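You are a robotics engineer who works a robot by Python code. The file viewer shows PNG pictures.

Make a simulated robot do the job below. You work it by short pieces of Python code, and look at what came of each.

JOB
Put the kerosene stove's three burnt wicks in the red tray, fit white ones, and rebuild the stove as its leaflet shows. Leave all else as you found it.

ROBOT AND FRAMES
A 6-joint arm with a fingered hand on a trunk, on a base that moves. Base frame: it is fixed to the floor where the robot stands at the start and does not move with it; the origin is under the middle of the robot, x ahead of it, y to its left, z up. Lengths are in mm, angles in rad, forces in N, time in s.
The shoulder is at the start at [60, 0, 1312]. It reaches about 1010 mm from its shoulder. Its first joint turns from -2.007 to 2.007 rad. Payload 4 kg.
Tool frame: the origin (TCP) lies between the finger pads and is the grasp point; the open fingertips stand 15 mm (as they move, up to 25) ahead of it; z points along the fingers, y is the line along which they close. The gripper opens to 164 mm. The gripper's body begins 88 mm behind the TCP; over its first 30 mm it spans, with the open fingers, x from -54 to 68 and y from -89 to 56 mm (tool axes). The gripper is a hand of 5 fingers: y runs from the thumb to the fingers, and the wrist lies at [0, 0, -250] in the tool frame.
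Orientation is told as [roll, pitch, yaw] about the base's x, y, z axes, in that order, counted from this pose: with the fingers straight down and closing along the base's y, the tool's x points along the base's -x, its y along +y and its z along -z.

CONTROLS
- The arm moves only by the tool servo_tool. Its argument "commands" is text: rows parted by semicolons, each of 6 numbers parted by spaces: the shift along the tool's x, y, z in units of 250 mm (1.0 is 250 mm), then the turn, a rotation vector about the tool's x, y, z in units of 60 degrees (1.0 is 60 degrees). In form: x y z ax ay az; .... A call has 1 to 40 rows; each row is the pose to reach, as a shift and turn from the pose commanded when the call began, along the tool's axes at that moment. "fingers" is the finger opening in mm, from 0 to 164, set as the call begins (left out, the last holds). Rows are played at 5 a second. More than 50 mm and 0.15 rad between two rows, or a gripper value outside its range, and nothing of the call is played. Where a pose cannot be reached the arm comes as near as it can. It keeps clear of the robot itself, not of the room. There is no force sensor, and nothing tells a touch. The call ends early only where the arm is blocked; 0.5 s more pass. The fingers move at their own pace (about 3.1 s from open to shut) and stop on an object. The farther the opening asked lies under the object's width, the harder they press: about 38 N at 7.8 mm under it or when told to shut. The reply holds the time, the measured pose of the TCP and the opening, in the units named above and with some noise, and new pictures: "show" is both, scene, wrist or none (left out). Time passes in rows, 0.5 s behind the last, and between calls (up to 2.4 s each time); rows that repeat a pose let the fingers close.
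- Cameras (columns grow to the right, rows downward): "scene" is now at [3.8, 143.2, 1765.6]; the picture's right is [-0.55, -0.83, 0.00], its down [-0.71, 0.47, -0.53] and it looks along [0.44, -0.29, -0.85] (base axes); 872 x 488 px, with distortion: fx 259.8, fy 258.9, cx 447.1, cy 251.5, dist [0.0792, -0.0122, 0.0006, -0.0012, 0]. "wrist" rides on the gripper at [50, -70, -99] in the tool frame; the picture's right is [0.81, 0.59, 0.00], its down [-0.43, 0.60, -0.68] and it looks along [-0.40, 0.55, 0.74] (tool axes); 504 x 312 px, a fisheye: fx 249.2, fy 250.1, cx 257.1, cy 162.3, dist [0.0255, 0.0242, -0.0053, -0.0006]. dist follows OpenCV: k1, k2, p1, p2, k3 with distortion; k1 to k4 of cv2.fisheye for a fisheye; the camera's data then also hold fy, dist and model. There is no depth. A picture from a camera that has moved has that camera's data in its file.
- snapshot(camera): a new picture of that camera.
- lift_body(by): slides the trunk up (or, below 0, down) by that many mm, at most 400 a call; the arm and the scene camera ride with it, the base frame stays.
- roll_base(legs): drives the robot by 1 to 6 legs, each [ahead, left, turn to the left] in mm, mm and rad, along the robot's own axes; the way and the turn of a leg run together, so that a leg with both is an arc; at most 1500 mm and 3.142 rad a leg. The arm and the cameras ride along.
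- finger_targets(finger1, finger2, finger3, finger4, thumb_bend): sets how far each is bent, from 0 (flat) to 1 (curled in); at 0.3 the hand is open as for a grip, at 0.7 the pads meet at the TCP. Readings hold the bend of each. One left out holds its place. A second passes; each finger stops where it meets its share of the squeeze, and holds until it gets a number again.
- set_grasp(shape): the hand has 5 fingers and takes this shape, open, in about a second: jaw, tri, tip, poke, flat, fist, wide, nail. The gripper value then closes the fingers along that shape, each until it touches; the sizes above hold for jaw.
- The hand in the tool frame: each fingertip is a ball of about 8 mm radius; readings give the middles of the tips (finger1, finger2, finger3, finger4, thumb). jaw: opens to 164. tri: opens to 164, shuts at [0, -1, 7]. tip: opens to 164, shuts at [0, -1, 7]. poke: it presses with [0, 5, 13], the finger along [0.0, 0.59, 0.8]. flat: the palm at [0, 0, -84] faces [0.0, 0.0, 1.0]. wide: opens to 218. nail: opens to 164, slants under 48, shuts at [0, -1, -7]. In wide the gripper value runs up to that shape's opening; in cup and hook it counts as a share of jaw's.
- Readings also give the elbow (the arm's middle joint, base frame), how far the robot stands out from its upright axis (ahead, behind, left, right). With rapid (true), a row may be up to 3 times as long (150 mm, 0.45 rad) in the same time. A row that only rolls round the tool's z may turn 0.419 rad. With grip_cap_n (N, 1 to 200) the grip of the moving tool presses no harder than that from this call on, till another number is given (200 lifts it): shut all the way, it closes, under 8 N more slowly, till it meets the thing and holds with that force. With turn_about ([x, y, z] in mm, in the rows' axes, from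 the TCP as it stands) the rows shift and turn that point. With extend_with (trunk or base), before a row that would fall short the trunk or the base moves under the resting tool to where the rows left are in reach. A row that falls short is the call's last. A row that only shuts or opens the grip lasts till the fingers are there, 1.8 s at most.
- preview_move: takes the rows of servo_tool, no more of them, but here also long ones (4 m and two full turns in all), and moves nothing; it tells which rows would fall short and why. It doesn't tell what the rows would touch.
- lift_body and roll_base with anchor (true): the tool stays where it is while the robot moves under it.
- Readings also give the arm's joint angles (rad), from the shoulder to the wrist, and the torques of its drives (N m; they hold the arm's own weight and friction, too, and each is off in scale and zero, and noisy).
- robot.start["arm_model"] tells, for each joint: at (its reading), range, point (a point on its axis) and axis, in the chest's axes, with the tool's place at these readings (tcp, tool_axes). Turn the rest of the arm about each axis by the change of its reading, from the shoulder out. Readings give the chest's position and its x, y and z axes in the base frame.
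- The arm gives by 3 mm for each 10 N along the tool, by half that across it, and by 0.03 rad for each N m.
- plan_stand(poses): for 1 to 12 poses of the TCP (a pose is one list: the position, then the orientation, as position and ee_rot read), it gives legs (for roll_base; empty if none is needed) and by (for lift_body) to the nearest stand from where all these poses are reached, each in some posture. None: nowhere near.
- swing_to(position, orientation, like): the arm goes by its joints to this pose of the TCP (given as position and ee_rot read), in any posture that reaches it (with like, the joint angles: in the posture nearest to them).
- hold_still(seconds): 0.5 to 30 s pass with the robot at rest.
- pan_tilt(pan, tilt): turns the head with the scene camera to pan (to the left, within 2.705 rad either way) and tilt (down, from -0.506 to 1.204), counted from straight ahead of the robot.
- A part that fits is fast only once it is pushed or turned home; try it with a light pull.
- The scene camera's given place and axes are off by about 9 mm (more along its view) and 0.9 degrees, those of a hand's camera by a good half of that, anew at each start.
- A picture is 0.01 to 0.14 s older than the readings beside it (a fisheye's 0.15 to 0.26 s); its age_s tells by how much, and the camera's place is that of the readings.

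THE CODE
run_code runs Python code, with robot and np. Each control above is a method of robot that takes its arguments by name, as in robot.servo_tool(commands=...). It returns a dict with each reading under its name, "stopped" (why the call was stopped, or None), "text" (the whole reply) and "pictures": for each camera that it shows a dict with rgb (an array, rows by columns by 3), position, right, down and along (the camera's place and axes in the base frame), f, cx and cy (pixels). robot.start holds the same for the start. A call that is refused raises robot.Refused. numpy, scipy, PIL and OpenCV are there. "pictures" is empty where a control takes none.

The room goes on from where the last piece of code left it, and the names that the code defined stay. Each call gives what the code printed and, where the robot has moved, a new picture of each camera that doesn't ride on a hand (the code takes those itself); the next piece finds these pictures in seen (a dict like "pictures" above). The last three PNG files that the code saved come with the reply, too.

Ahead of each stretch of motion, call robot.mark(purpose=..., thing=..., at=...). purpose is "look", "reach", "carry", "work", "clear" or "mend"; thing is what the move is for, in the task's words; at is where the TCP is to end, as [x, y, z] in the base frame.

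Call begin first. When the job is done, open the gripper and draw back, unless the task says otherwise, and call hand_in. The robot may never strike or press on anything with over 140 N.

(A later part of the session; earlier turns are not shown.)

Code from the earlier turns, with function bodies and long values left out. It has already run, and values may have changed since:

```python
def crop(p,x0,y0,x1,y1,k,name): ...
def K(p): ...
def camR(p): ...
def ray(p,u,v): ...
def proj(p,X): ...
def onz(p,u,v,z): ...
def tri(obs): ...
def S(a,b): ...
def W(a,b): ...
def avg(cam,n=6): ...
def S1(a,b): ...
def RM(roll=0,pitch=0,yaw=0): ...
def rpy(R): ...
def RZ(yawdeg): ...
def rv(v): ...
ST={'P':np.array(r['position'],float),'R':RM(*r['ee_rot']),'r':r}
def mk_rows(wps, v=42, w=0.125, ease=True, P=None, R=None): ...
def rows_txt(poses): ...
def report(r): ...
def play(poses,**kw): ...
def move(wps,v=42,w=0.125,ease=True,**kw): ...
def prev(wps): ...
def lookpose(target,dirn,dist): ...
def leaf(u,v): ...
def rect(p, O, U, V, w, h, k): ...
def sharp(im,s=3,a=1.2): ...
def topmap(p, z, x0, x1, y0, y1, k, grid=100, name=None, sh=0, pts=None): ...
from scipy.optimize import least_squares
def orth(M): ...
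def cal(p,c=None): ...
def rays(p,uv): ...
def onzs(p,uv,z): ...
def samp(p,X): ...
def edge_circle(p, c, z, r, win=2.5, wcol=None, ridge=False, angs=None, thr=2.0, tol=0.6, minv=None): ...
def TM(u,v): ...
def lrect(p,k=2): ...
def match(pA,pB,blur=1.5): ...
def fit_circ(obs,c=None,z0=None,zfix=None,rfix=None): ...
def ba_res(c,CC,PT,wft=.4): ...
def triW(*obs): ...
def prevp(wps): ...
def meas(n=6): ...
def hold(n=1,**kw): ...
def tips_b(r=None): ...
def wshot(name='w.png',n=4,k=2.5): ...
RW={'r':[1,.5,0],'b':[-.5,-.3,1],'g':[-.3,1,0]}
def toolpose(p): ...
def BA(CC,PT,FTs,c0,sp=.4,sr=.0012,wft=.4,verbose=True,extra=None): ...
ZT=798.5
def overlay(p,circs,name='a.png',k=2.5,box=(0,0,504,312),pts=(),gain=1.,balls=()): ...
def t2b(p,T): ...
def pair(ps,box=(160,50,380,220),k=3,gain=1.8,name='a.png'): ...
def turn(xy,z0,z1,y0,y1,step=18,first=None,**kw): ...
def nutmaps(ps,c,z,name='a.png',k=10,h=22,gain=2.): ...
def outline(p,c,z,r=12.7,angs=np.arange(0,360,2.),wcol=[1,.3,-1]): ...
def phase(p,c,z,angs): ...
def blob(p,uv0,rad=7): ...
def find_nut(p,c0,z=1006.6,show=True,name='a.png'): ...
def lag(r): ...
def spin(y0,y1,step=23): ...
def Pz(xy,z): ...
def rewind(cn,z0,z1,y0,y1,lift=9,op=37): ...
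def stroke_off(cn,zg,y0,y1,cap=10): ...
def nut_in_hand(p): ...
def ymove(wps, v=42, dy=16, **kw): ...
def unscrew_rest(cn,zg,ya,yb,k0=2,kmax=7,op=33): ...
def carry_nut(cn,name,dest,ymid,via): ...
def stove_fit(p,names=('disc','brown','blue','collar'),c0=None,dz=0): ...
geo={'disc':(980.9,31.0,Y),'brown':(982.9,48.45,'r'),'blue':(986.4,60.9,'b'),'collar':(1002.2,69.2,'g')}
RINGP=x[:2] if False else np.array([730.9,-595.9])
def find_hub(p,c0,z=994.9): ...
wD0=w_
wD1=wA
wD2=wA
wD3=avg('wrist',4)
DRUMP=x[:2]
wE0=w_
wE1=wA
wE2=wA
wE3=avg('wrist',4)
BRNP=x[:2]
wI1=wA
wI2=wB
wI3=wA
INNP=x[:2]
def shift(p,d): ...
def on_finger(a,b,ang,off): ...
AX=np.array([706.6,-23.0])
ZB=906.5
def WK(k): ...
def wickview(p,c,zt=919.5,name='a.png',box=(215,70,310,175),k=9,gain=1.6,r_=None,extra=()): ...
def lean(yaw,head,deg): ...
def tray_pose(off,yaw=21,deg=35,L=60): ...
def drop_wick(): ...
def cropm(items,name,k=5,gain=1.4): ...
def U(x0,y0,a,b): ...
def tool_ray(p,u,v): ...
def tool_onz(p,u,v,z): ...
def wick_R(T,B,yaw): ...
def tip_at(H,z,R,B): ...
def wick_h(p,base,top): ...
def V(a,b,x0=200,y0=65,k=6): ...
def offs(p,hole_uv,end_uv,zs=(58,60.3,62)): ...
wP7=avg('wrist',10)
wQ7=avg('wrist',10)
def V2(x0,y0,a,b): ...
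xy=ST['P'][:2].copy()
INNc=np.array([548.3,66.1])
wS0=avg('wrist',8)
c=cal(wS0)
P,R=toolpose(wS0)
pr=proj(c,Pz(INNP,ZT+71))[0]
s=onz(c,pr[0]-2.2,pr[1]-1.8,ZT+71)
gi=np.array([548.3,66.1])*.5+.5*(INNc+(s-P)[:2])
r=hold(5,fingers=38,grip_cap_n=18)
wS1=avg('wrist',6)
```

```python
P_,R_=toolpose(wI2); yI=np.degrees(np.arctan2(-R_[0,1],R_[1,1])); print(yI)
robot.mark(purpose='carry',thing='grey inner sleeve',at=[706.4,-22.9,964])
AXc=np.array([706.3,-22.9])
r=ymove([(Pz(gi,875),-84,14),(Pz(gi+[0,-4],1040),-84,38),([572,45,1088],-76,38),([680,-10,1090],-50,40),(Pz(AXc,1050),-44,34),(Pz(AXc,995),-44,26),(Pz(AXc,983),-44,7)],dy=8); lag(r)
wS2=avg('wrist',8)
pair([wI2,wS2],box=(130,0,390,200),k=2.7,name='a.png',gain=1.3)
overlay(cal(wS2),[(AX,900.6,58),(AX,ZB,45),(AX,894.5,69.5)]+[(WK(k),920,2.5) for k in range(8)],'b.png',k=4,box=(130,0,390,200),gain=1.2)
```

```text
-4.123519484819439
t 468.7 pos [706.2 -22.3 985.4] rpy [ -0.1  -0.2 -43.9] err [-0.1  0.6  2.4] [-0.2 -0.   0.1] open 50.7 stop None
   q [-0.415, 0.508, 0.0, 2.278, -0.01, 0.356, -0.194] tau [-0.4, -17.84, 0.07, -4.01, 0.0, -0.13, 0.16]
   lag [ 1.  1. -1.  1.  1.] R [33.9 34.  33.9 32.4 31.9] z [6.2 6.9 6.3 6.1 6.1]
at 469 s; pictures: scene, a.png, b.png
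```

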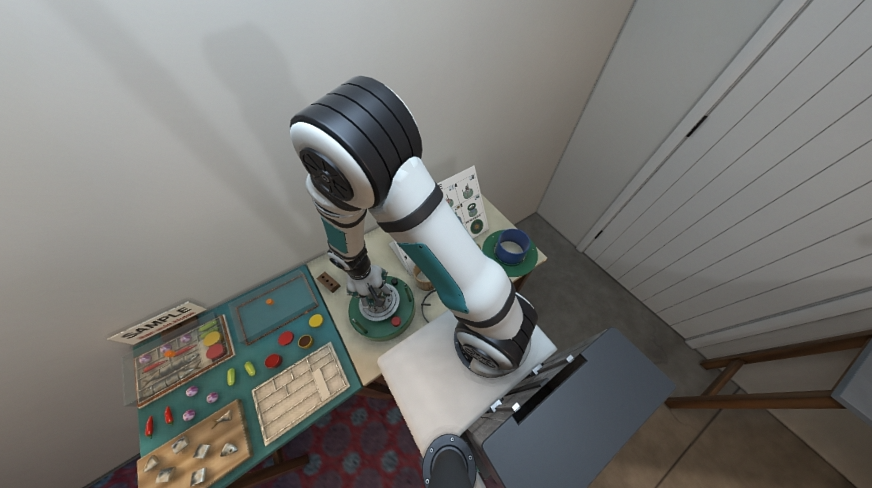

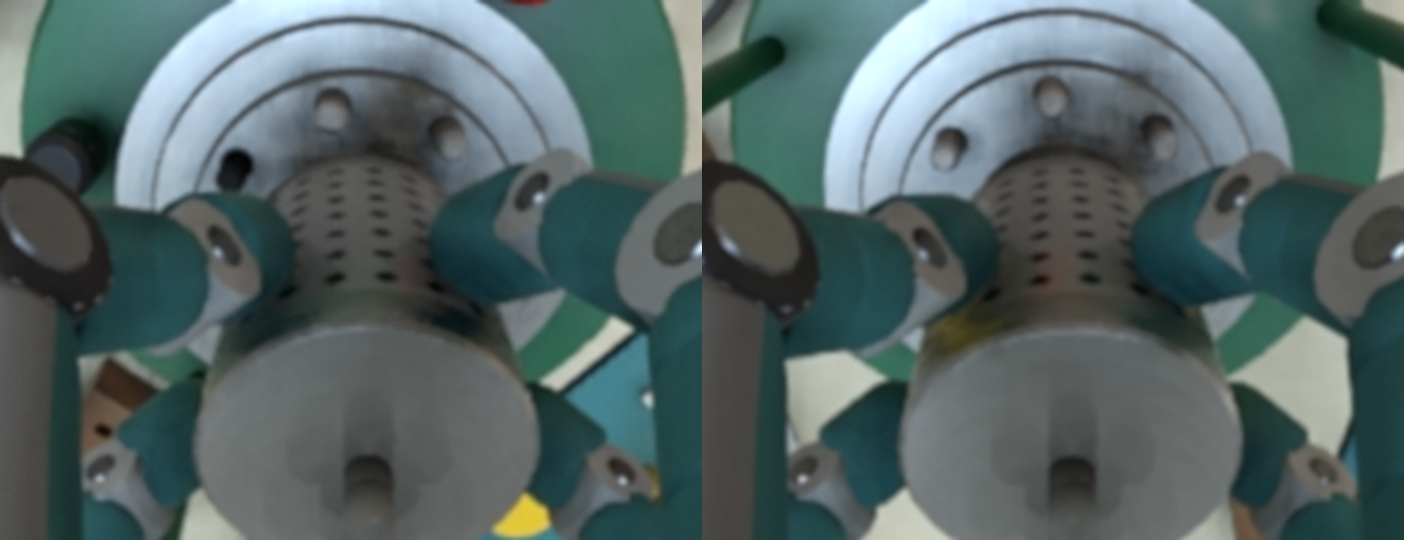

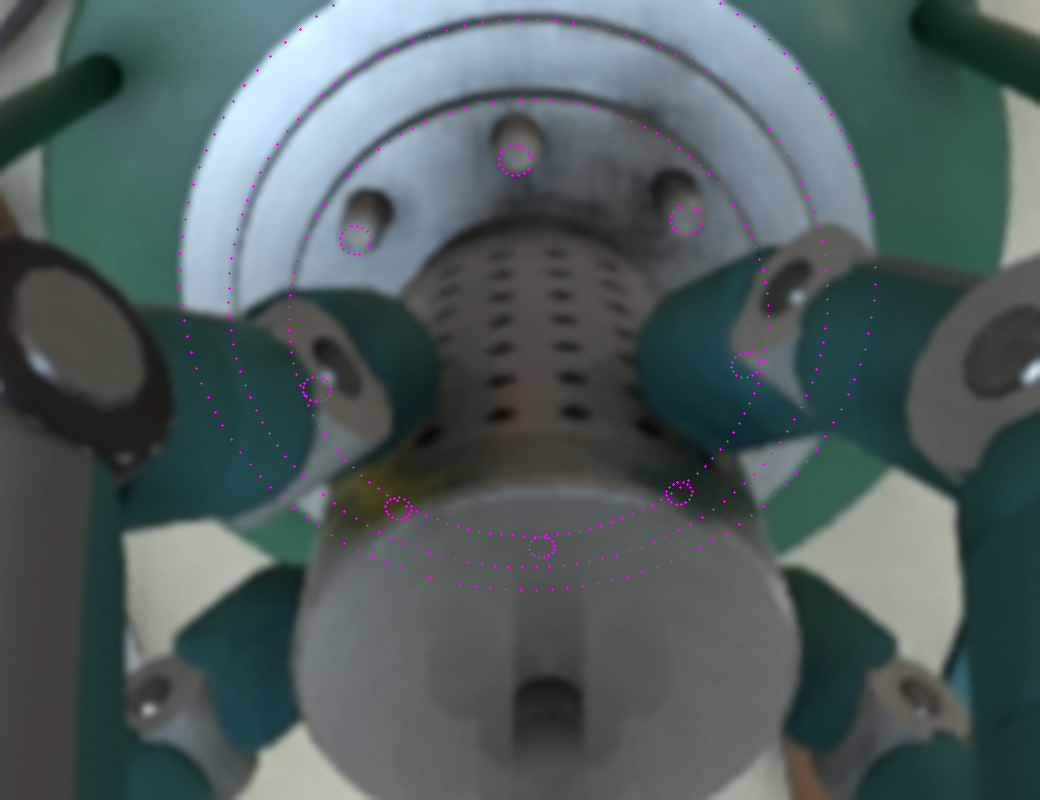

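```python
xy=AXc+[-.6,-.1]
r=play([(Pz(xy,z),RZ(-44)) for z in [979,975.5,972.5,969.5,967]]); lag(r)
wS3=avg('wrist',6)
if r['position'][2]<970.3:
    r=play([(Pz(xy,z),RZ(-44)) for z in [965,963.5,962.5]]); lag(r)
wS4=avg('wrist',6)
pair([wI1,wS4],box=(130,0,390,200),k=2.7,name='a.png',gain=1.3)
```

```text
t 470.1 pos [706.1 -22.7 966.1] rpy [ -0.1  -0.2 -43.9] err [ 0.4  0.3 -0.9] [-0.2 -0.1  0.1] open 50.7 stop None
   q [-0.415, 0.56, 0.0, 2.264, -0.012, 0.316, -0.19] tau [0.46, -17.77, 0.49, -4.15, 0.16, -0.21, 0.06]
   lag [ 1.  1. -0.  1.  1.] R [33.9 34.  33.2 32.4 31.9] z [6.2 6.9 5.9 6.1 6.1]
t 471.0 pos [705.4 -22.8 964.6] rpy [  0.   -0.2 -43.9] err [-0.3  0.2  2.1] [-0.1 -0.1  0.1] open 50.7 stop None
   q [-0.414, 0.569, 0.0, 2.265, -0.01, 0.307, -0.195] tau [-0.35, -17.31, 0.1, -3.66, 0.21, -0.02, 0.09]
   lag [1. 1. 1. 1. 1.] R [33.9 34.  33.5 32.4 31.9] z [6.2 6.9 6.3 6.1 6.1]
at 471 s; pictures: scene, a.png
```

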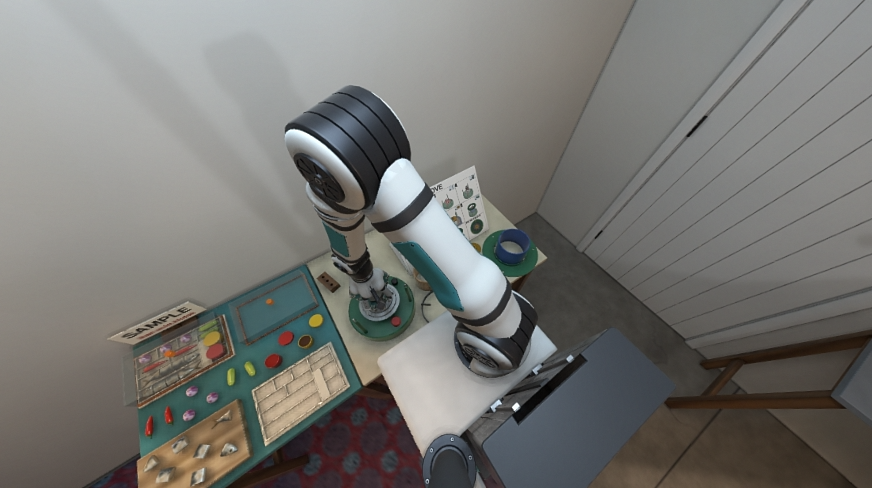

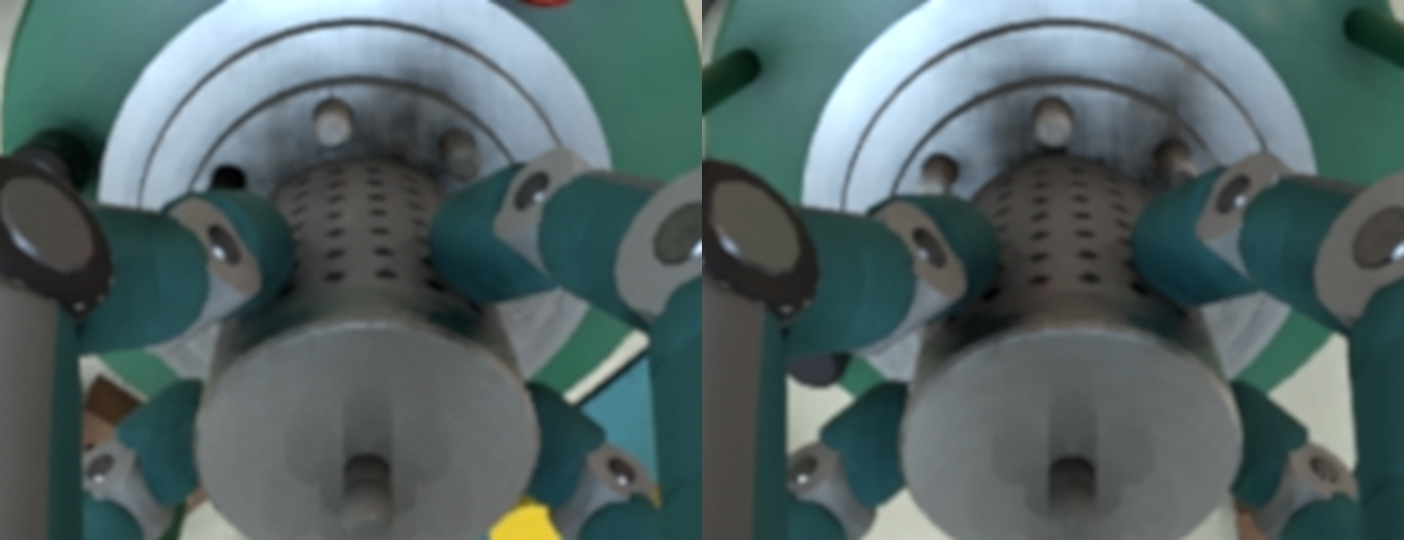

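```python
robot.mark(purpose='work',thing='grey inner sleeve',at=[705.7,-23,964])
r=play([(Pz(xy,z),RZ(-44)) for z in [961,960]]); lag(r)
robot.mark(purpose='clear',thing='grey inner sleeve',at=[705.7,-23,1030])
r=play([(Pz(xy,z),RZ(-44)) for z in [963,964,964,966,975,992,1012,1026,1030]],fingers=80); lag(r)
wS5=avg('wrist',8)
overlay(cal(wS5),[(AX,900.6,58),(AX,ZB,28),(AX,ZB+71,28),(AX,992,3.5)]+[(WK(k),920,2.5) for k in range(8)],'b.png',k=4,box=(130,0,390,200),gain=1.2)
```

```text
t 471.6 pos [705.6 -22.8 964.1] rpy [  0.   -0.1 -43.9] err [-0.1  0.2  4.1] [-0.  -0.   0.1] open 51.2 stop None
   q [-0.412, 0.572, 0.0, 2.262, -0.005, 0.307, -0.202] tau [-0.18, -14.23, -0.15, -3.93, 0.32, -0.42, 0.07]
   lag [1. 1. 1. 1. 1.] R [33.9 34.  33.5 32.4 31.9] z [6.2 6.9 6.3 6.1 6.1]
t 473.7 pos [ 705.7  -23.3 1030.3] rpy [  0.   -0.2 -43.9] err [ 0.  -0.3  0.3] [-0.2 -0.2  0.1] open 79.4 stop None
   q [-0.415, 0.379, 0.0, 2.297, -0.009, 0.464, -0.197] tau [0.08, -14.66, 0.01, -5.91, 0.12, -0.02, 0.13]
   lag [-1.  0. -0.  1.  1.] R [47.3 48.3 48.1 47.6 47.4] z [7.3 6.9 6.1 6.8 7.5]
at 474 s; pictures: scene, b.png
```

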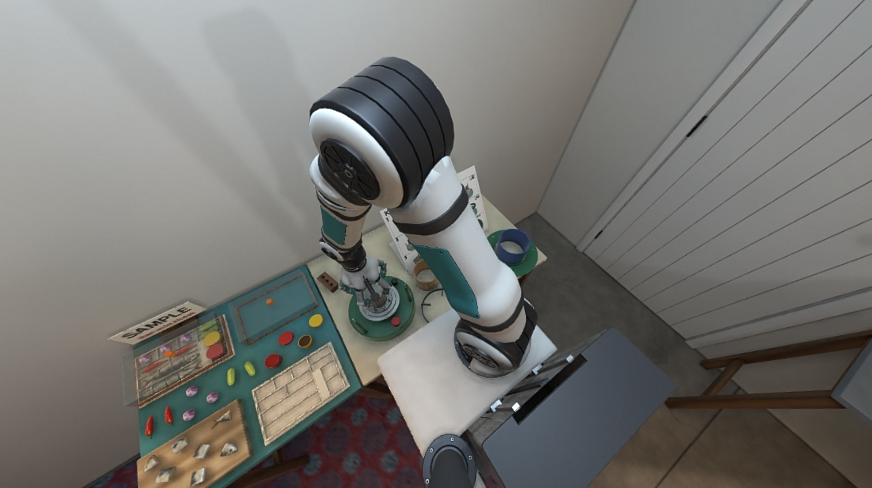

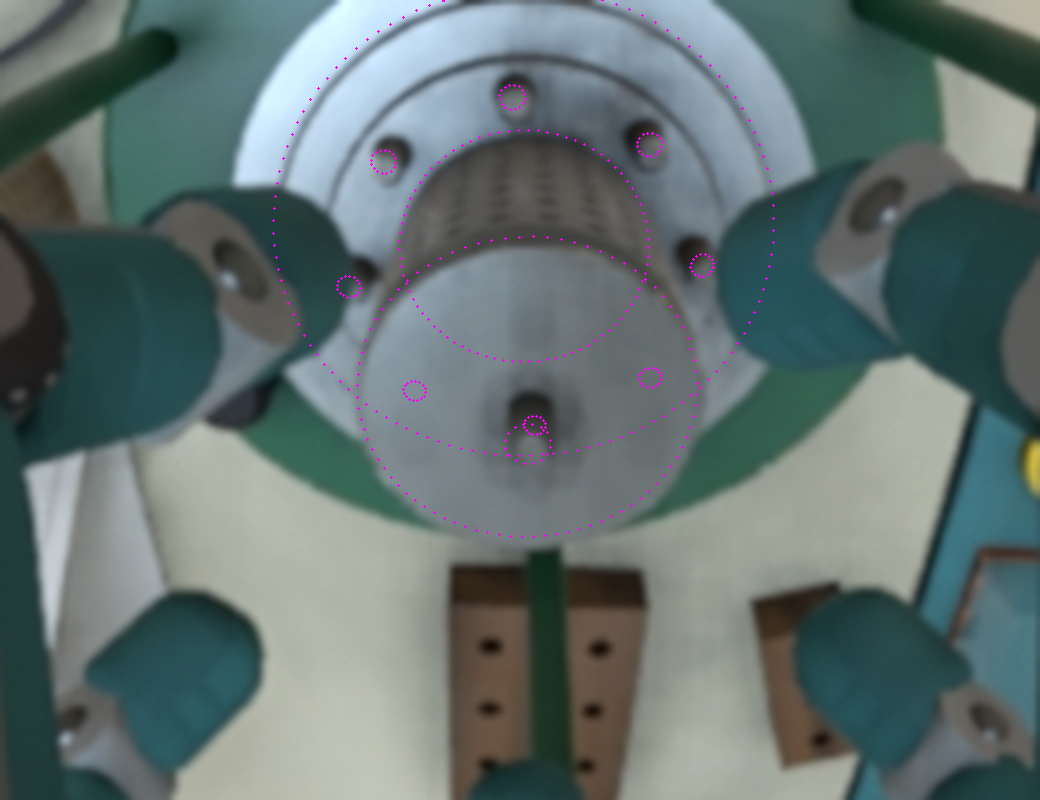

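```python
robot.mark(purpose='reach',thing='brown sleeve',at=[757.6,-219.7,867.3])
print(BRNP, globals().get('BRN'))
BRNc=np.array([757.3,-219.8])
r=ymove([([716,-65,1045],-36,34),([750,-200,1035],-8,40),(Pz(BRNc,990),-4,38),(Pz(BRNc,930),-4,30),(Pz(BRNc,915),-4,8)],dy=8,fingers=118,grip_cap_n=22); lag(r)
wB0=avg('wrist',8)
overlay(cal(wB0),[(BRNP,ZT+82.3,50),(BRNP,ZT,50)],'a.png',k=2.5,gain=1.2)
```

```text
[ 757.56 -219.65] [ 757.5 -220. ]
t 476.4 pos [ 758.  -220.5  916.1] rpy [-0.1 -0.1 -4.5] err [ 0.7 -0.7  1.1] [-0.1 -0.  -0.5] open 116.2 stop None
   q [0.133, 0.698, 0.0, 2.26, -0.01, 0.182, -1.435] tau [0.12, -18.58, -0.01, -3.33, 0.04, -0.12, 0.11]
   lag [ 0.  0. -1.  0. -0.] R [65.8 67.  67.2 66.1 67.7] z [7.  6.9 7.5 7.4 6.6]
at 476 s; pictures: scene, a.png
```

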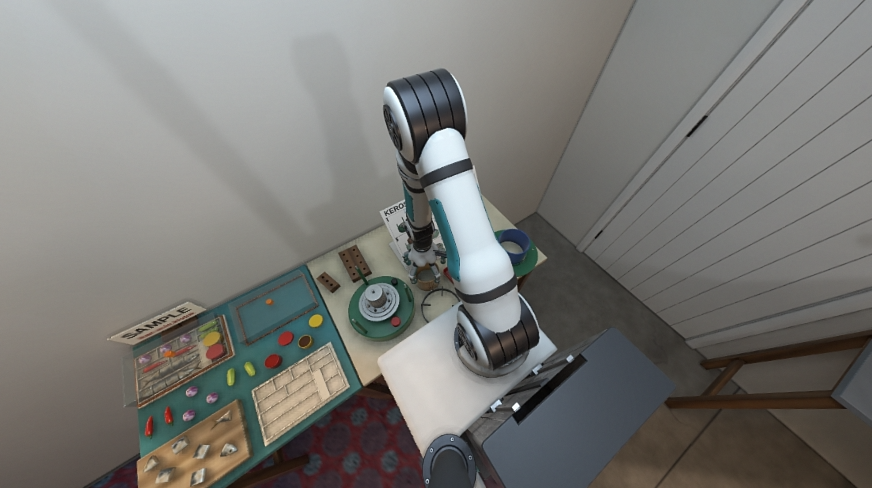

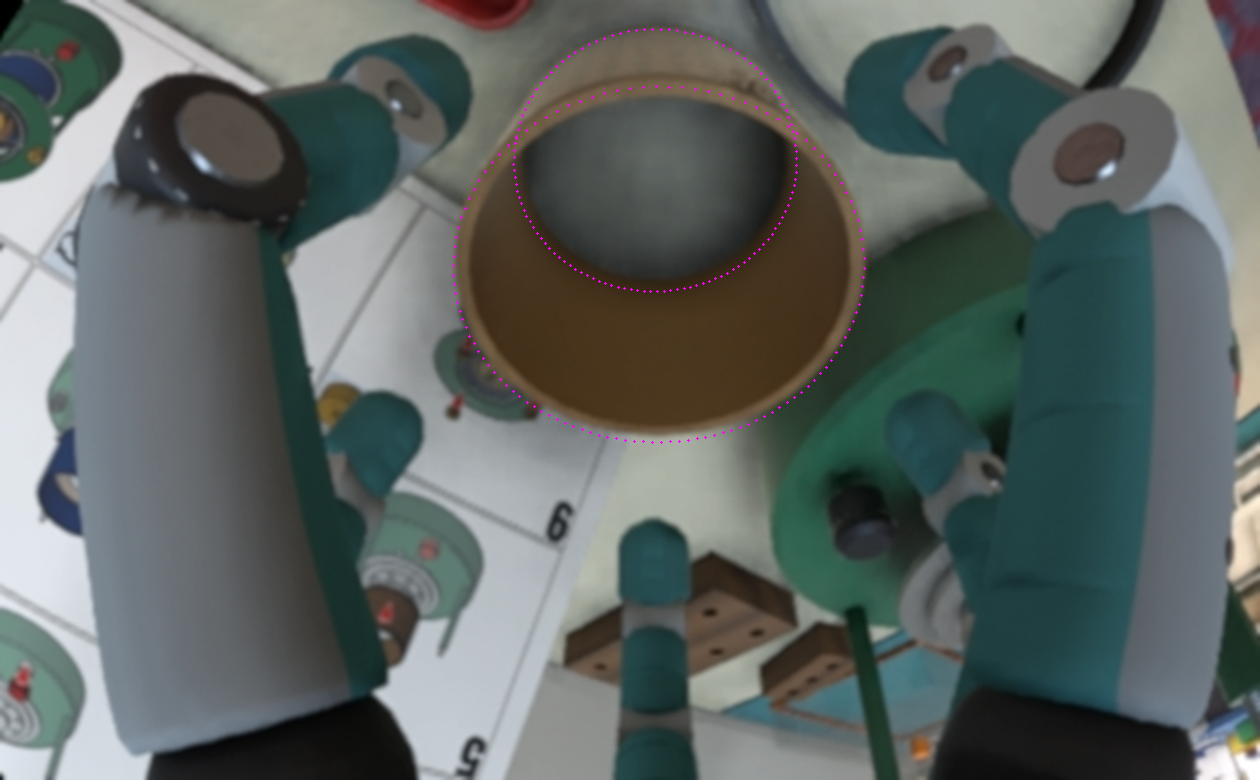

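```python
r=ymove([(Pz(BRNc,876),-4,16),(Pz(BRNc,867),-4,5)],ease=False)
wB1=avg('wrist',4)
x,uv,q=edge_circle(cal(wB1),BRNP,ZT+geo['brown'][0]-900.6,geo['brown'][1],wcol=RW[geo['brown'][2]] if isinstance(geo['brown'][2],str) else geo['brown'][2],ridge=isinstance(geo['brown'][2],str),win=3.5,tol=.5); print(x,q,toolpose(wB1)[0],geo)
off=x[:2]-toolpose(wB1)[0][:2]; print(off)
gb=BRNc+np.clip(off,-2,2)*.6
r=play([(Pz(gb,867),RZ(-4))]*5,fingers=80,grip_cap_n=22); lag(r)
wB2=avg('wrist',6)
pair([wE1,wB2],box=(100,0,420,270),k=2.2,name='a.png',gain=1.2); print([toolpose(w)[0] for w in (wE0,wE1,wE2,wE3)])
```

```text
t 477.8 pos [ 757.3 -220.1  866.5] rpy [-0.1  0.1 -4.4] err [ 0.  -0.3 -0.5] [-0.1  0.1 -0.4] open 116.2 stop None
   q [0.131, 0.846, 0.0, 2.197, -0.019, 0.098, -1.424] tau [0.11, -19.87, 0.01, -2.2, 0.11, -0.16, 0.08]
[ 757.87 -220.98   48.09] (45, 0.21) [ 757.46 -220.84  866.65] {'disc': (980.9, 31.0, [0.5, 0.5, -1]), 'brown': (982.9, 48.45, 'r'), 'blue': (986.4, 60.9, 'b'), 'collar': (1002.2, 69.2, 'g')}
[ 0.41 -0.14]
t 479.8 pos [ 756.9 -220.   866.7] rpy [-0.1 -0.1 -4.4] err [-0.6 -0.1 -0.3] [-0.1 -0.  -0.4] open 92.8 stop None
   q [0.131, 0.845, 0.0, 2.199, -0.019, 0.096, -1.422] tau [0.17, -20.26, -0.17, -2.28, 0.17, -0.05, 0.13]
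   lag [-1.  1. -1. -0.  0.] R [54.7 55.1 54.9 53.3 54.2] z [5.4 5.5 6.4 6.2 5.3]
[array([ 704.73,  -22.62, 1017.96]), array([705.69, -23.9 , 968.69]), array([ 754.77, -220.73,  916.51]), array([ 756.91, -220.31,  866.85])]
at 480 s; pictures: scene, a.png
```

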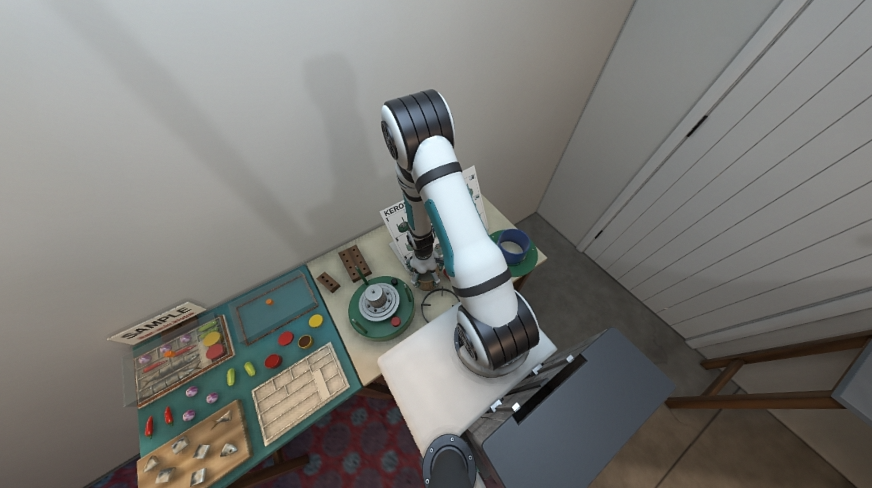

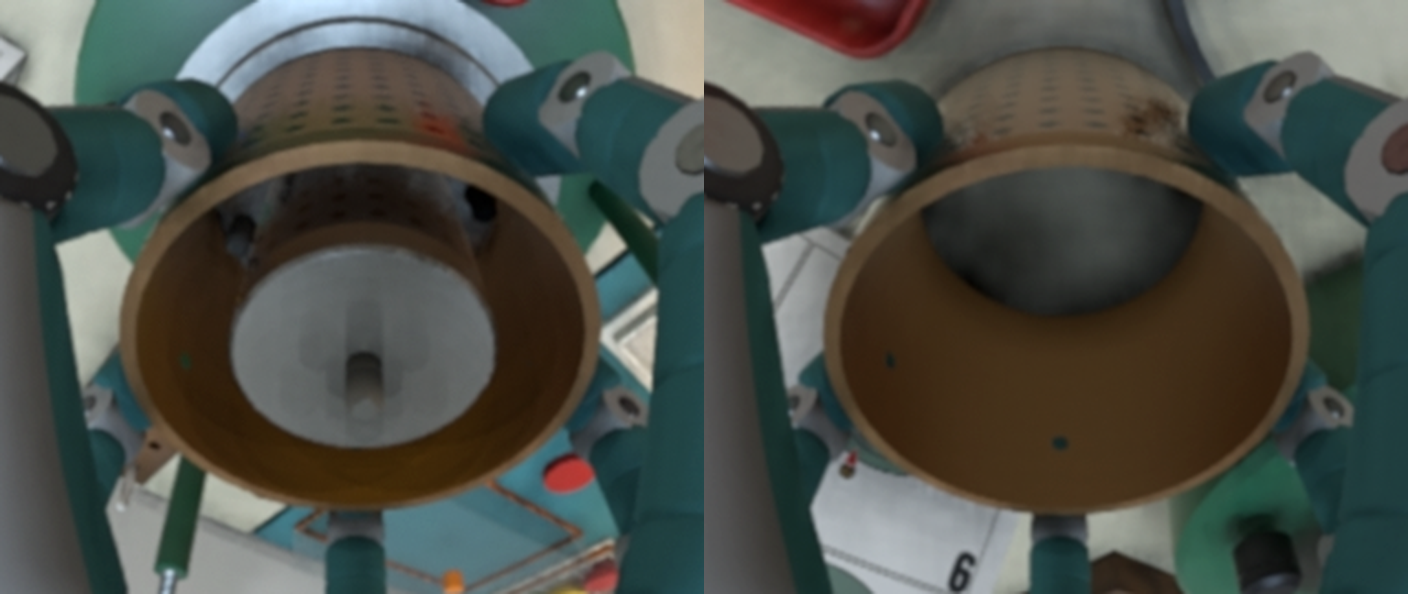

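```python
robot.mark(purpose='carry',thing='brown sleeve',at=[706.2,-23,969])
AXb=np.array([706.1,-23.0])
r=ymove([(Pz(gb,885),-4,14),(Pz(gb+[-2,4],1050),-4,38),([748,-185,1102],-4,38),([712,-48,1104],-4,40),(Pz(AXb,1075),-4,28),(Pz(AXb,1005),-4,26),(Pz(AXb,994),-4,6)],dy=8); lag(r)
wB3=avg('wrist',8)
overlay(cal(wB3),[(AX,900.6,58),(AX,ZB,45),(AX,894.5,69.5),(AX,ZB+71,28)],'b.png',k=4,box=(110,0,410,250),gain=1.2)
```

```text
t 483.9 pos [706.2 -22.6 994.3] rpy [ 0.   0.1 -4. ] err [0.1 0.4 0.3] [ 0.   0.1 -0. ] open 92.8 stop None
   q [-0.412, 0.482, 0.0, 2.279, 0.005, 0.38, -0.913] tau [0.22, -17.54, 0.3, -4.94, 0.19, -0.17, 0.03]
   lag [-1. -0. -1. -0.  0.] R [54.7 55.7 54.9 53.3 54.2] z [5.4 6.  6.4 6.2 5.3]
at 484 s; pictures: scene, b.png
```

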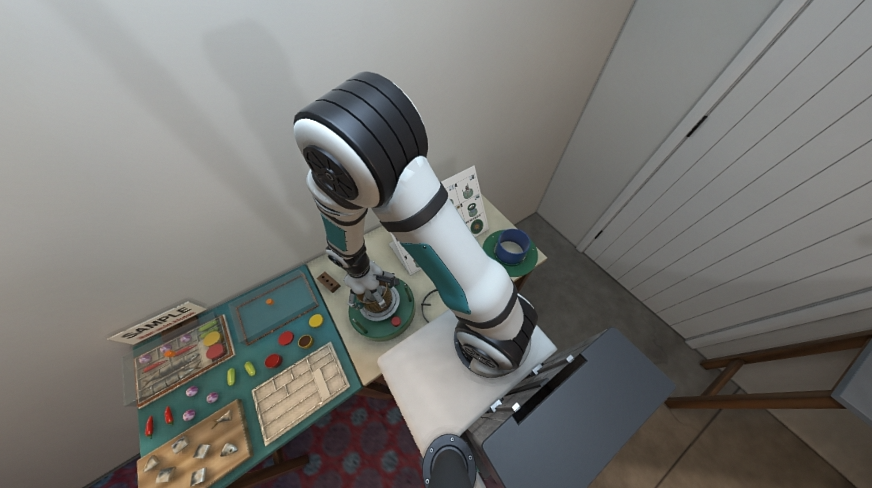

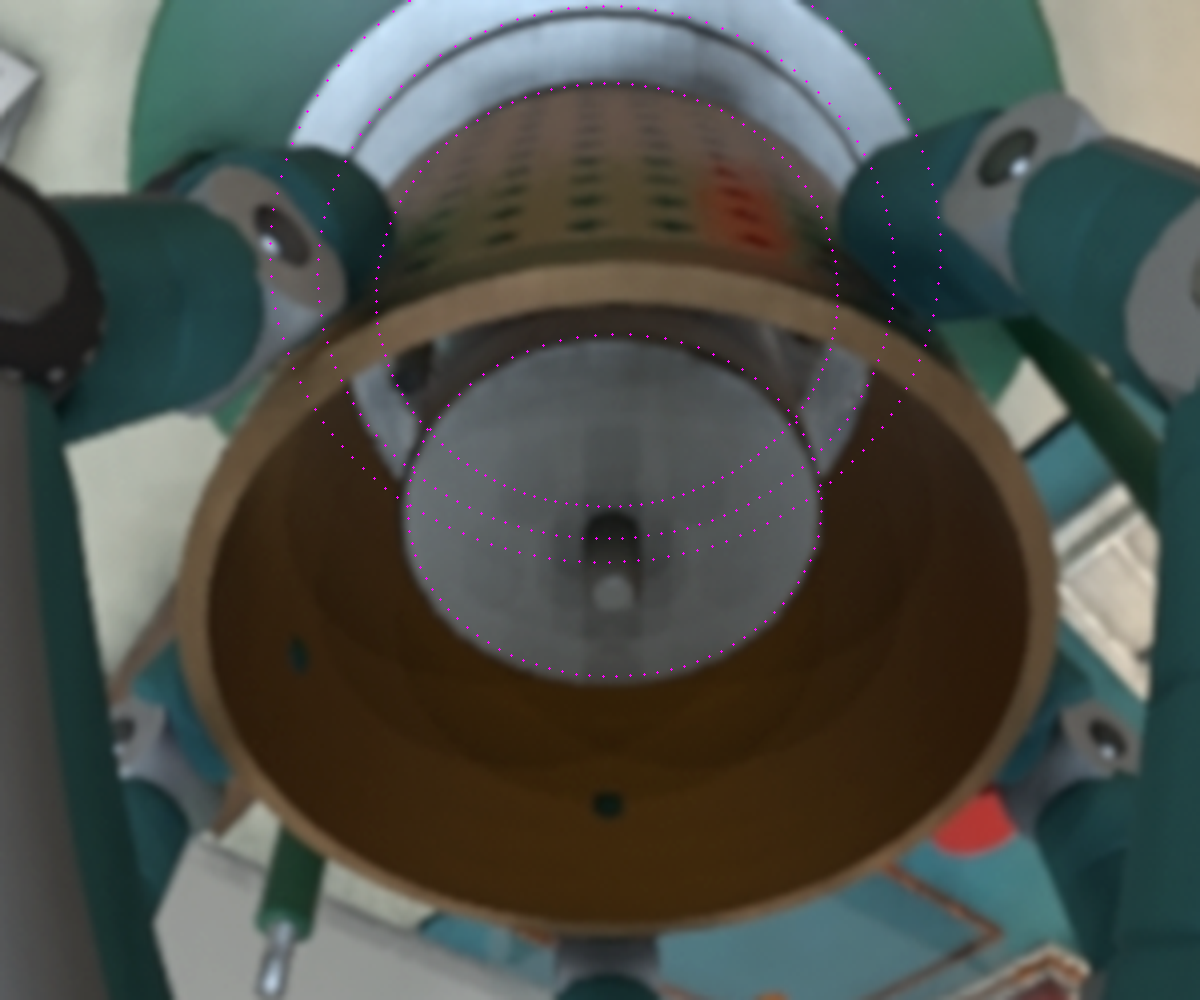

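```python
def arc_fit(p,c,z,r,angs,wcol=None,ridge=False,win=3.,thr=1.):
    x,uv,q=edge_circle(cal(p),c,z,r,win=win,wcol=wcol,ridge=ridge,angs=angs,thr=thr,tol=1.5)
    X=np.array([onz(cal(p),u,v,z) for u,v in uv]); f=lambda y:np.hypot(X[:,0]-y[0],X[:,1]-y[1])-r
    y=least_squares(f,c[:2],loss='cauchy',f_scale=.2).x; return y.round(2),len(X),round(f(y).std(),2)
for n,p in (('before',wE1),('now',wB3)):
    P,R=toolpose(p); zb=900.6 if n=='before' else P[2]-68.3
    print(n,P.round(1),'step',arc_fit(p,AX,897.5,58,np.arange(185,276,3),wcol=[-1,-1,-1],ridge=True),'bottom',arc_fit(p,AX,zb,50,np.arange(185,276,3),wcol=[0,0,-1]),
      'top',edge_circle(cal(p),AX,zb+82.3,48.45,wcol=RW['r'],ridge=True,win=3.5,tol=.5)[0].round(2),'inner',edge_circle(cal(p),AX,ZB+71,28,wcol=[0,0,1],win=3,tol=.5)[0].round(2))
```

```text
before [705.7 -23.9 968.7] step (array([707.4 , -22.48]), 31, np.float64(0.16)) bottom (array([707.08, -23.52]), 31, np.float64(0.27)) top [706.72 -23.93  48.1 ] inner [706.53 -23.15  28.39]
now [706.4 -22.6 993.9] step (array([708.41, -22.2 ]), 19, np.float64(0.07)) bottom (array([707.3, -22.1]), 28, np.float64(0.3)) top [708.04 -21.04  48.95] inner [707.9  -22.26  28.34]
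at 484 s; pictures: none, as the robot has not moved
```

```python
xy=AXb+[.5,-.6]
r=play([(Pz(xy,z),RZ(-4)) for z in [990,985,980,976.5,973.5,971]]); lag(r)
if r['position'][2]<973.6:
    robot.mark(purpose='work',thing='brown sleeve',at=[706.6,-23.6,969])
    r=play([(Pz(xy,z),RZ(-4)) for z in [969,967,965.5]]); lag(r)
wB4=avg('wrist',6)
pair([wE1,wB4],box=(100,0,420,270),k=2.2,name='a.png',gain=1.2)
```

```text
t 485.6 pos [707.6 -23.2 971.6] rpy [ 0.1  0.1 -4. ] err [1.  0.4 0.6] [ 0.1  0.1 -0. ] open 92.8 stop None
   q [-0.408, 0.548, 0.0, 2.265, 0.005, 0.33, -0.916] tau [0.49, -17.28, 0.6, -4.0, 0.19, -0.16, 0.1]
   lag [-1. -0. -1. -0.  0.] R [54.7 55.7 54.9 53.3 54.2] z [5.4 6.  6.4 6.2 5.3]
t 486.4 pos [706.5 -22.8 968.2] rpy [ 0.  0. -4.] err [-0.1  0.8  2.7] [ 0.  0. -0.] open 92.8 stop None
   q [-0.41, 0.557, 0.0, 2.264, -0.002, 0.321, -0.908] tau [-1.35, -14.33, 0.03, -3.75, 0.35, -0.05, 0.16]
   lag [-1. -0. -1. -0.  0.] R [54.7 55.7 54.9 53.3 54.2] z [5.4 6.  6.4 6.2 5.3]
at 486 s; pictures: scene, a.png
```

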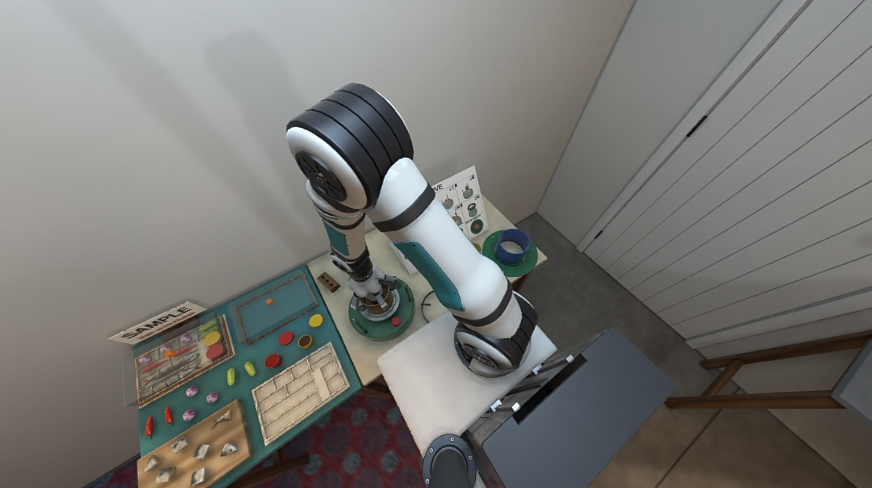

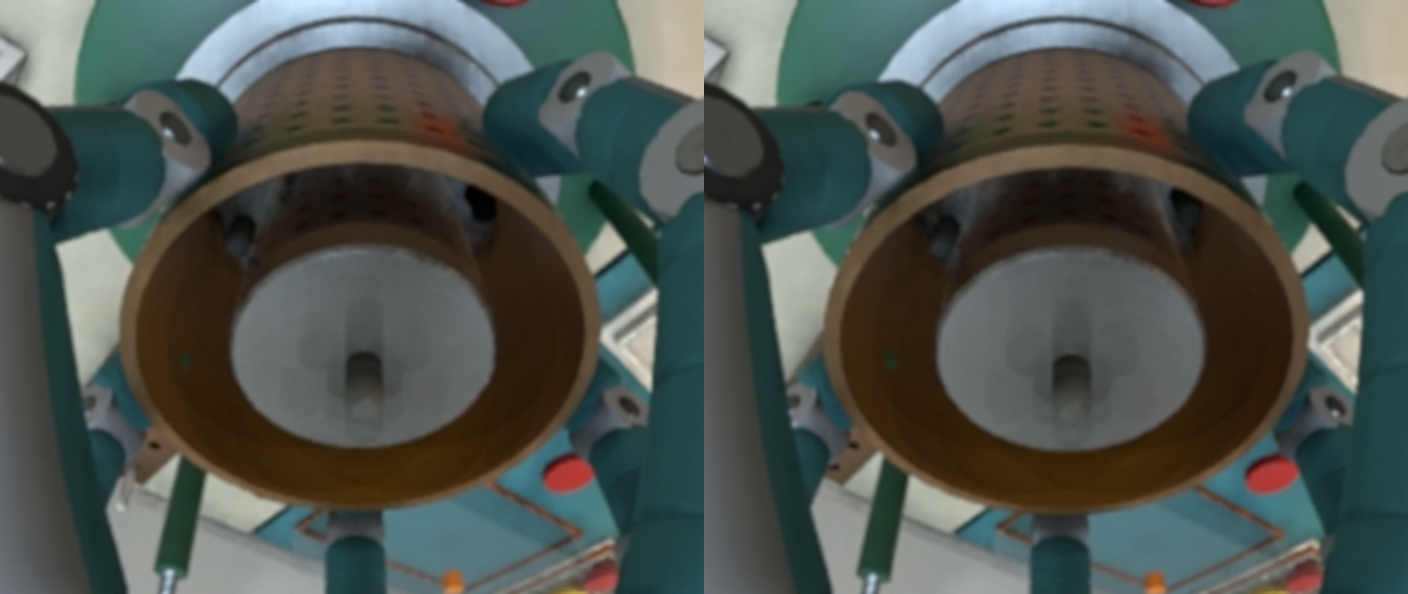

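```python
robot.mark(purpose='clear',thing='brown sleeve',at=[706.6,-23.6,1025])
r=play([(Pz(xy,z),RZ(-4)) for z in [968,969,969,971,980,998,1022]],fingers=118)
wB5=avg('wrist',6); stove_fit(wB5,('brown',)); print(edge_circle(cal(wB5),AX,ZB+71,28,wcol=[0,0,1],win=3,tol=.5)[0])
robot.mark(purpose='reach',thing='blue drum',at=[730.4,-595.9,876.3])
DRc=np.array([730.2,-595.9])
r=ymove([([708,-60,1048],-4,34),([716,-255,1052],-4,44),([728,-540,1010],-4,44),(Pz(DRc,975),-4,36),(Pz(DRc,936),-4,24),(Pz(DRc,925),-4,6)],dy=8,fingers=143); lag(r)
wC0=avg('wrist',8)
overlay(cal(wC0),[(DRUMP,ZT+91.9,62.5),(RINGP,ZT+13,71)],'a.png',k=2.5,gain=1.2)
x,uv,q=edge_circle(cal(wC0),DRUMP,ZT+91.9,60.9,wcol=RW['b'],ridge=True,win=4,tol=.5); print(x,q,toolpose(wC0)[0])
```

```text
t 488.3 pos [ 704.8  -21.8 1023.2] rpy [ 0.   0.1 -4. ] err [-1.8  1.8  1.2] [ 0.   0.1 -0. ] open 116.0 stop None
   q [-0.414, 0.403, 0.0, 2.293, 0.003, 0.447, -0.909] tau [-0.14, -16.25, 0.48, -5.55, 0.1, 0.06, 0.12]
brown [706.23 -23.57  48.77] (64, 0.15)
[706.46 -22.77  28.63]
t 493.3 pos [ 729.3 -596.1  926.2] rpy [ 0.1  0.1 -4. ] err [-0.9 -0.2  1.2] [ 0.1  0.1 -0. ] open 141.2 stop None
   q [0.99, 0.817, 0.0, 1.881, -0.002, 0.445, -2.307] tau [0.36, -22.73, -0.06, -5.81, 0.1, -0.13, 0.1]
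   lag [ 1.  0.  0. -0. -0.] R [78.6 78.3 78.9 80.4 78.9] z [7.  7.2 6.9 7.  7.1]
[ 729.62 -596.45   61.06] (90, 0.14) [ 727.98 -596.33  925.12]
at 493 s; pictures: scene, a.png
```

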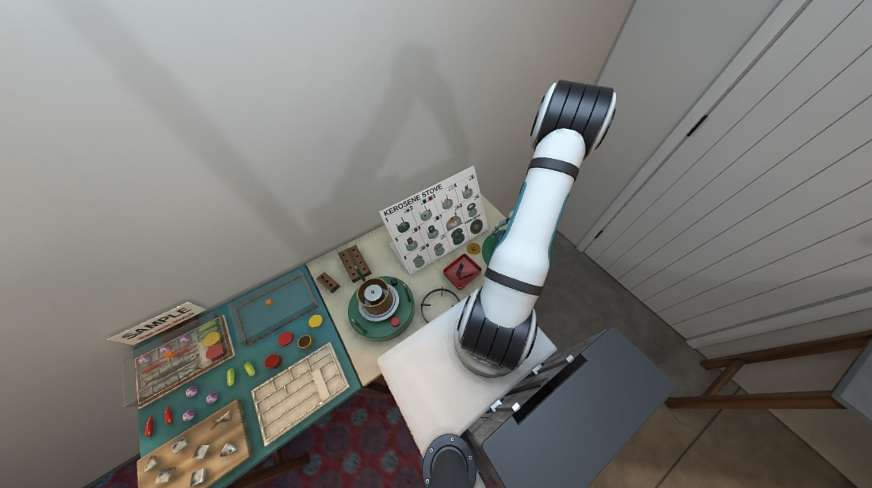

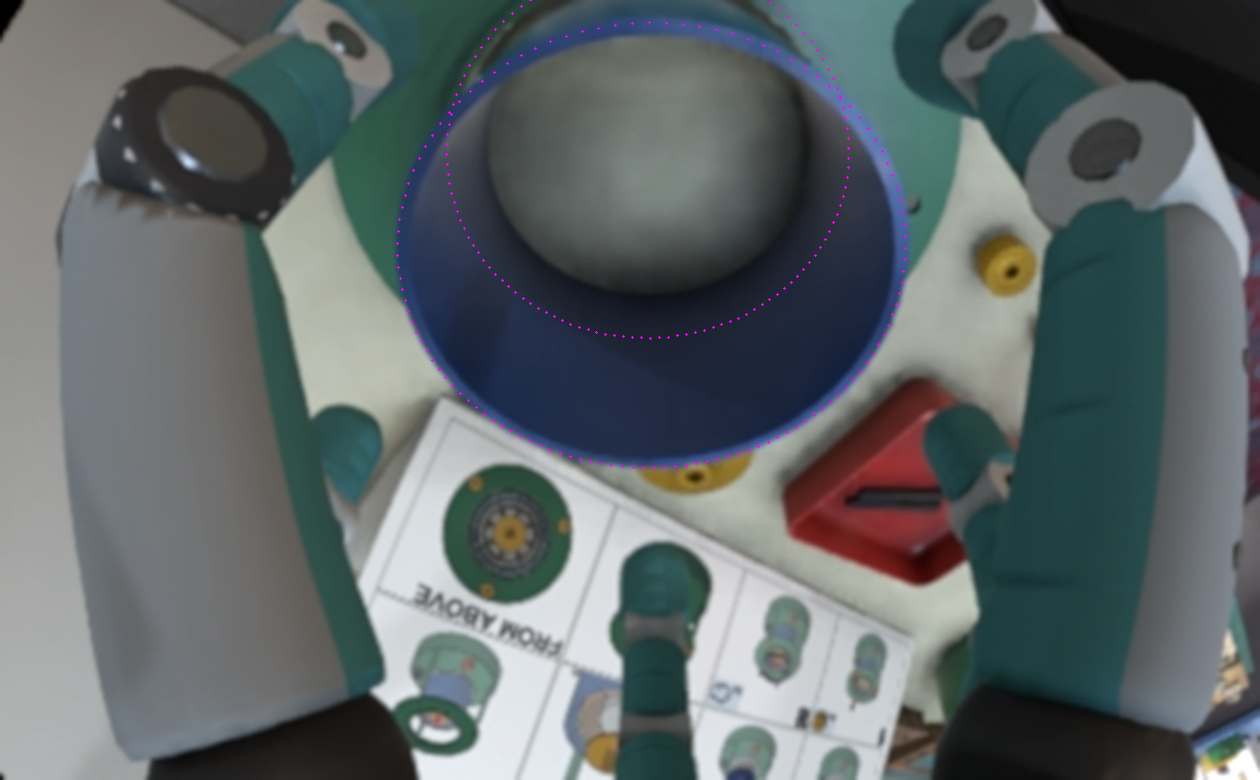

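```python
gd=DRc+[.7,-.1]
r=ymove([(Pz(gd,885),-4,16),(Pz(gd,876),-4,5)],ease=False)
r=hold(5,fingers=105,grip_cap_n=22); lag(r)
wC1=avg('wrist',6)
pair([wD1,wC1],box=(80,0,440,280),k=1.95,name='a.png',gain=1.2); print([toolpose(w)[0] for w in (wD0,wD1,wD2,wD3)])
```

```text
t 494.7 pos [ 731.4 -594.5  876.7] rpy [ 0.1  0.1 -3.9] err [0.5 1.5 0.7] [0.1 0.1 0.1] open 141.2 stop None
   q [0.986, 0.939, 0.0, 1.822, -0.002, 0.382, -2.304] tau [-0.49, -23.47, 0.06, -5.02, 0.1, -0.19, 0.16]
t 496.5 pos [ 731.4 -594.5  877.1] rpy [ 0.1  0.1 -3.8] err [0.5 1.5 1.1] [0.1 0.  0.2] open 118.9 stop None
   q [0.986, 0.937, 0.0, 1.822, 0.0, 0.382, -2.307] tau [0.53, -23.61, 0.31, -5.28, 0.07, -0.14, 0.07]
   lag [-1.  0.  1.  1. -0.] R [68.6 65.8 66.5 67.1 68.2] z [6.7 7.  6.9 6.8 6.8]
[array([ 705.37,  -22.36, 1021.41]), array([706.43, -22.2 , 972.48]), array([ 731.1 , -596.65,  943.93]), array([ 729.39, -595.38,  877.26])]
at 497 s; pictures: scene, a.png
```

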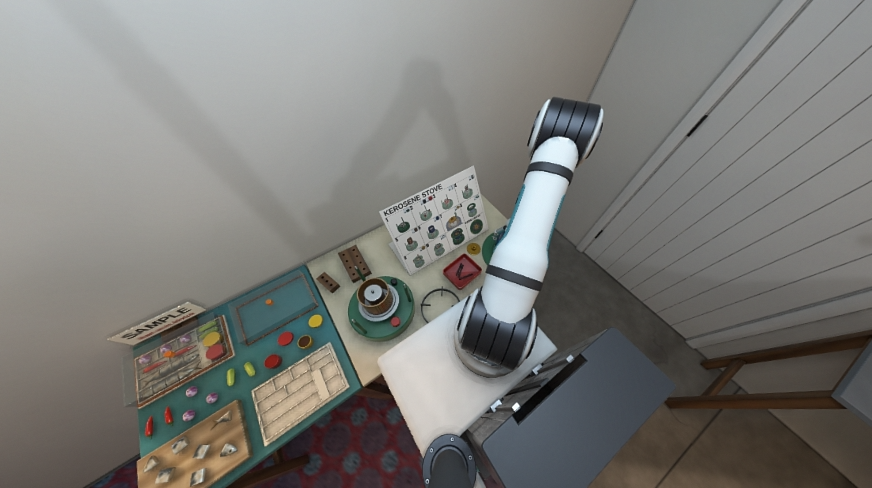

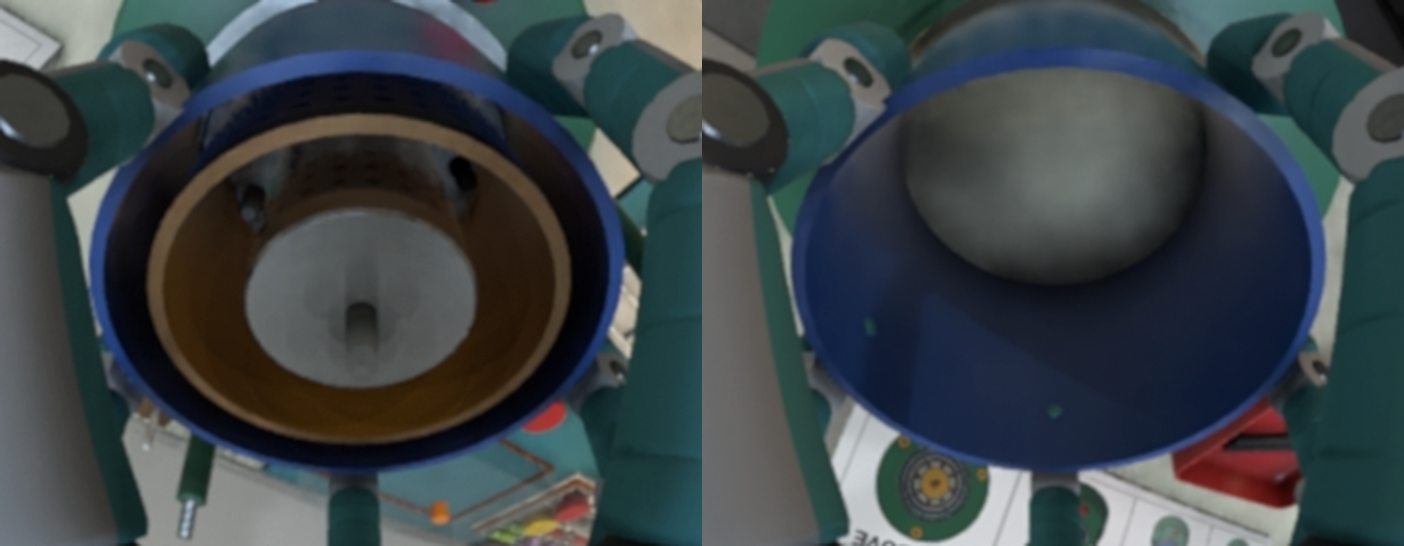

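```python
robot.mark(purpose='carry',thing='blue drum',at=[706.4,-23,972.5])
AXd=np.array([706.4,-23.0])
r=ymove([(Pz(gd,905),-4,12),([730,-585,985],-4,34),([722,-270,1112],-4,42),([710,-60,1114],-4,42),(Pz(AXd,1092),-4,26),(Pz(AXd,1000),-4,24),(Pz(AXd,988),-4,6)],dy=8); lag(r)
wC2=avg('wrist',8)
overlay(cal(wC2),[(AX,894.5,69.5),(AX,ZB+71,28),(AX,982.9,50)],'b.png',k=3.5,box=(80,0,440,260),gain=1.2)
for n,p,zt in (('before',wD1,986.4),('now',wC2,None)):
    P,R=toolpose(p); zt=zt or P[2]+13.7
    print(n,P.round(1),'drum top',edge_circle(cal(p),AX,zt,60.9,wcol=RW['b'],ridge=True,win=3.5,tol=.5)[0].round(2),'brown',edge_circle(cal(p),AX,982.9,48.45,wcol=RW['r'],ridge=True,win=3.5,tol=.5)[0].round(2),'inner',edge_circle(cal(p),AX,ZB+71,28,wcol=[0,0,1],win=3,tol=.5)[0].round(2))
```

```text
t 502.9 pos [707.6 -23.3 989.2] rpy [-0.1  0.2 -3.9] err [ 1.2 -0.3  1.2] [-0.1  0.2  0.1] open 118.7 stop None
   q [-0.41, 0.499, 0.0, 2.274, 0.005, 0.368, -0.915] tau [0.16, -17.86, 0.33, -5.56, 0.24, -0.18, 0.14]
   lag [-1. -1.  1.  1. -0.] R [68.6 67.3 66.5 67.1 68.2] z [6.7 5.9 6.9 6.8 6.8]
before [706.4 -22.2 972.5] drum top [707.92 -22.04  61.32] brown [707.12 -22.06  48.46] inner [707.26 -21.4   28.7 ]
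now [705.8 -22.  987.7] drum top [706.92 -22.08  61.16] brown [704.76 -24.32  47.93] inner [705.27 -23.29  28.11]
at 503 s; pictures: scene, b.png
```

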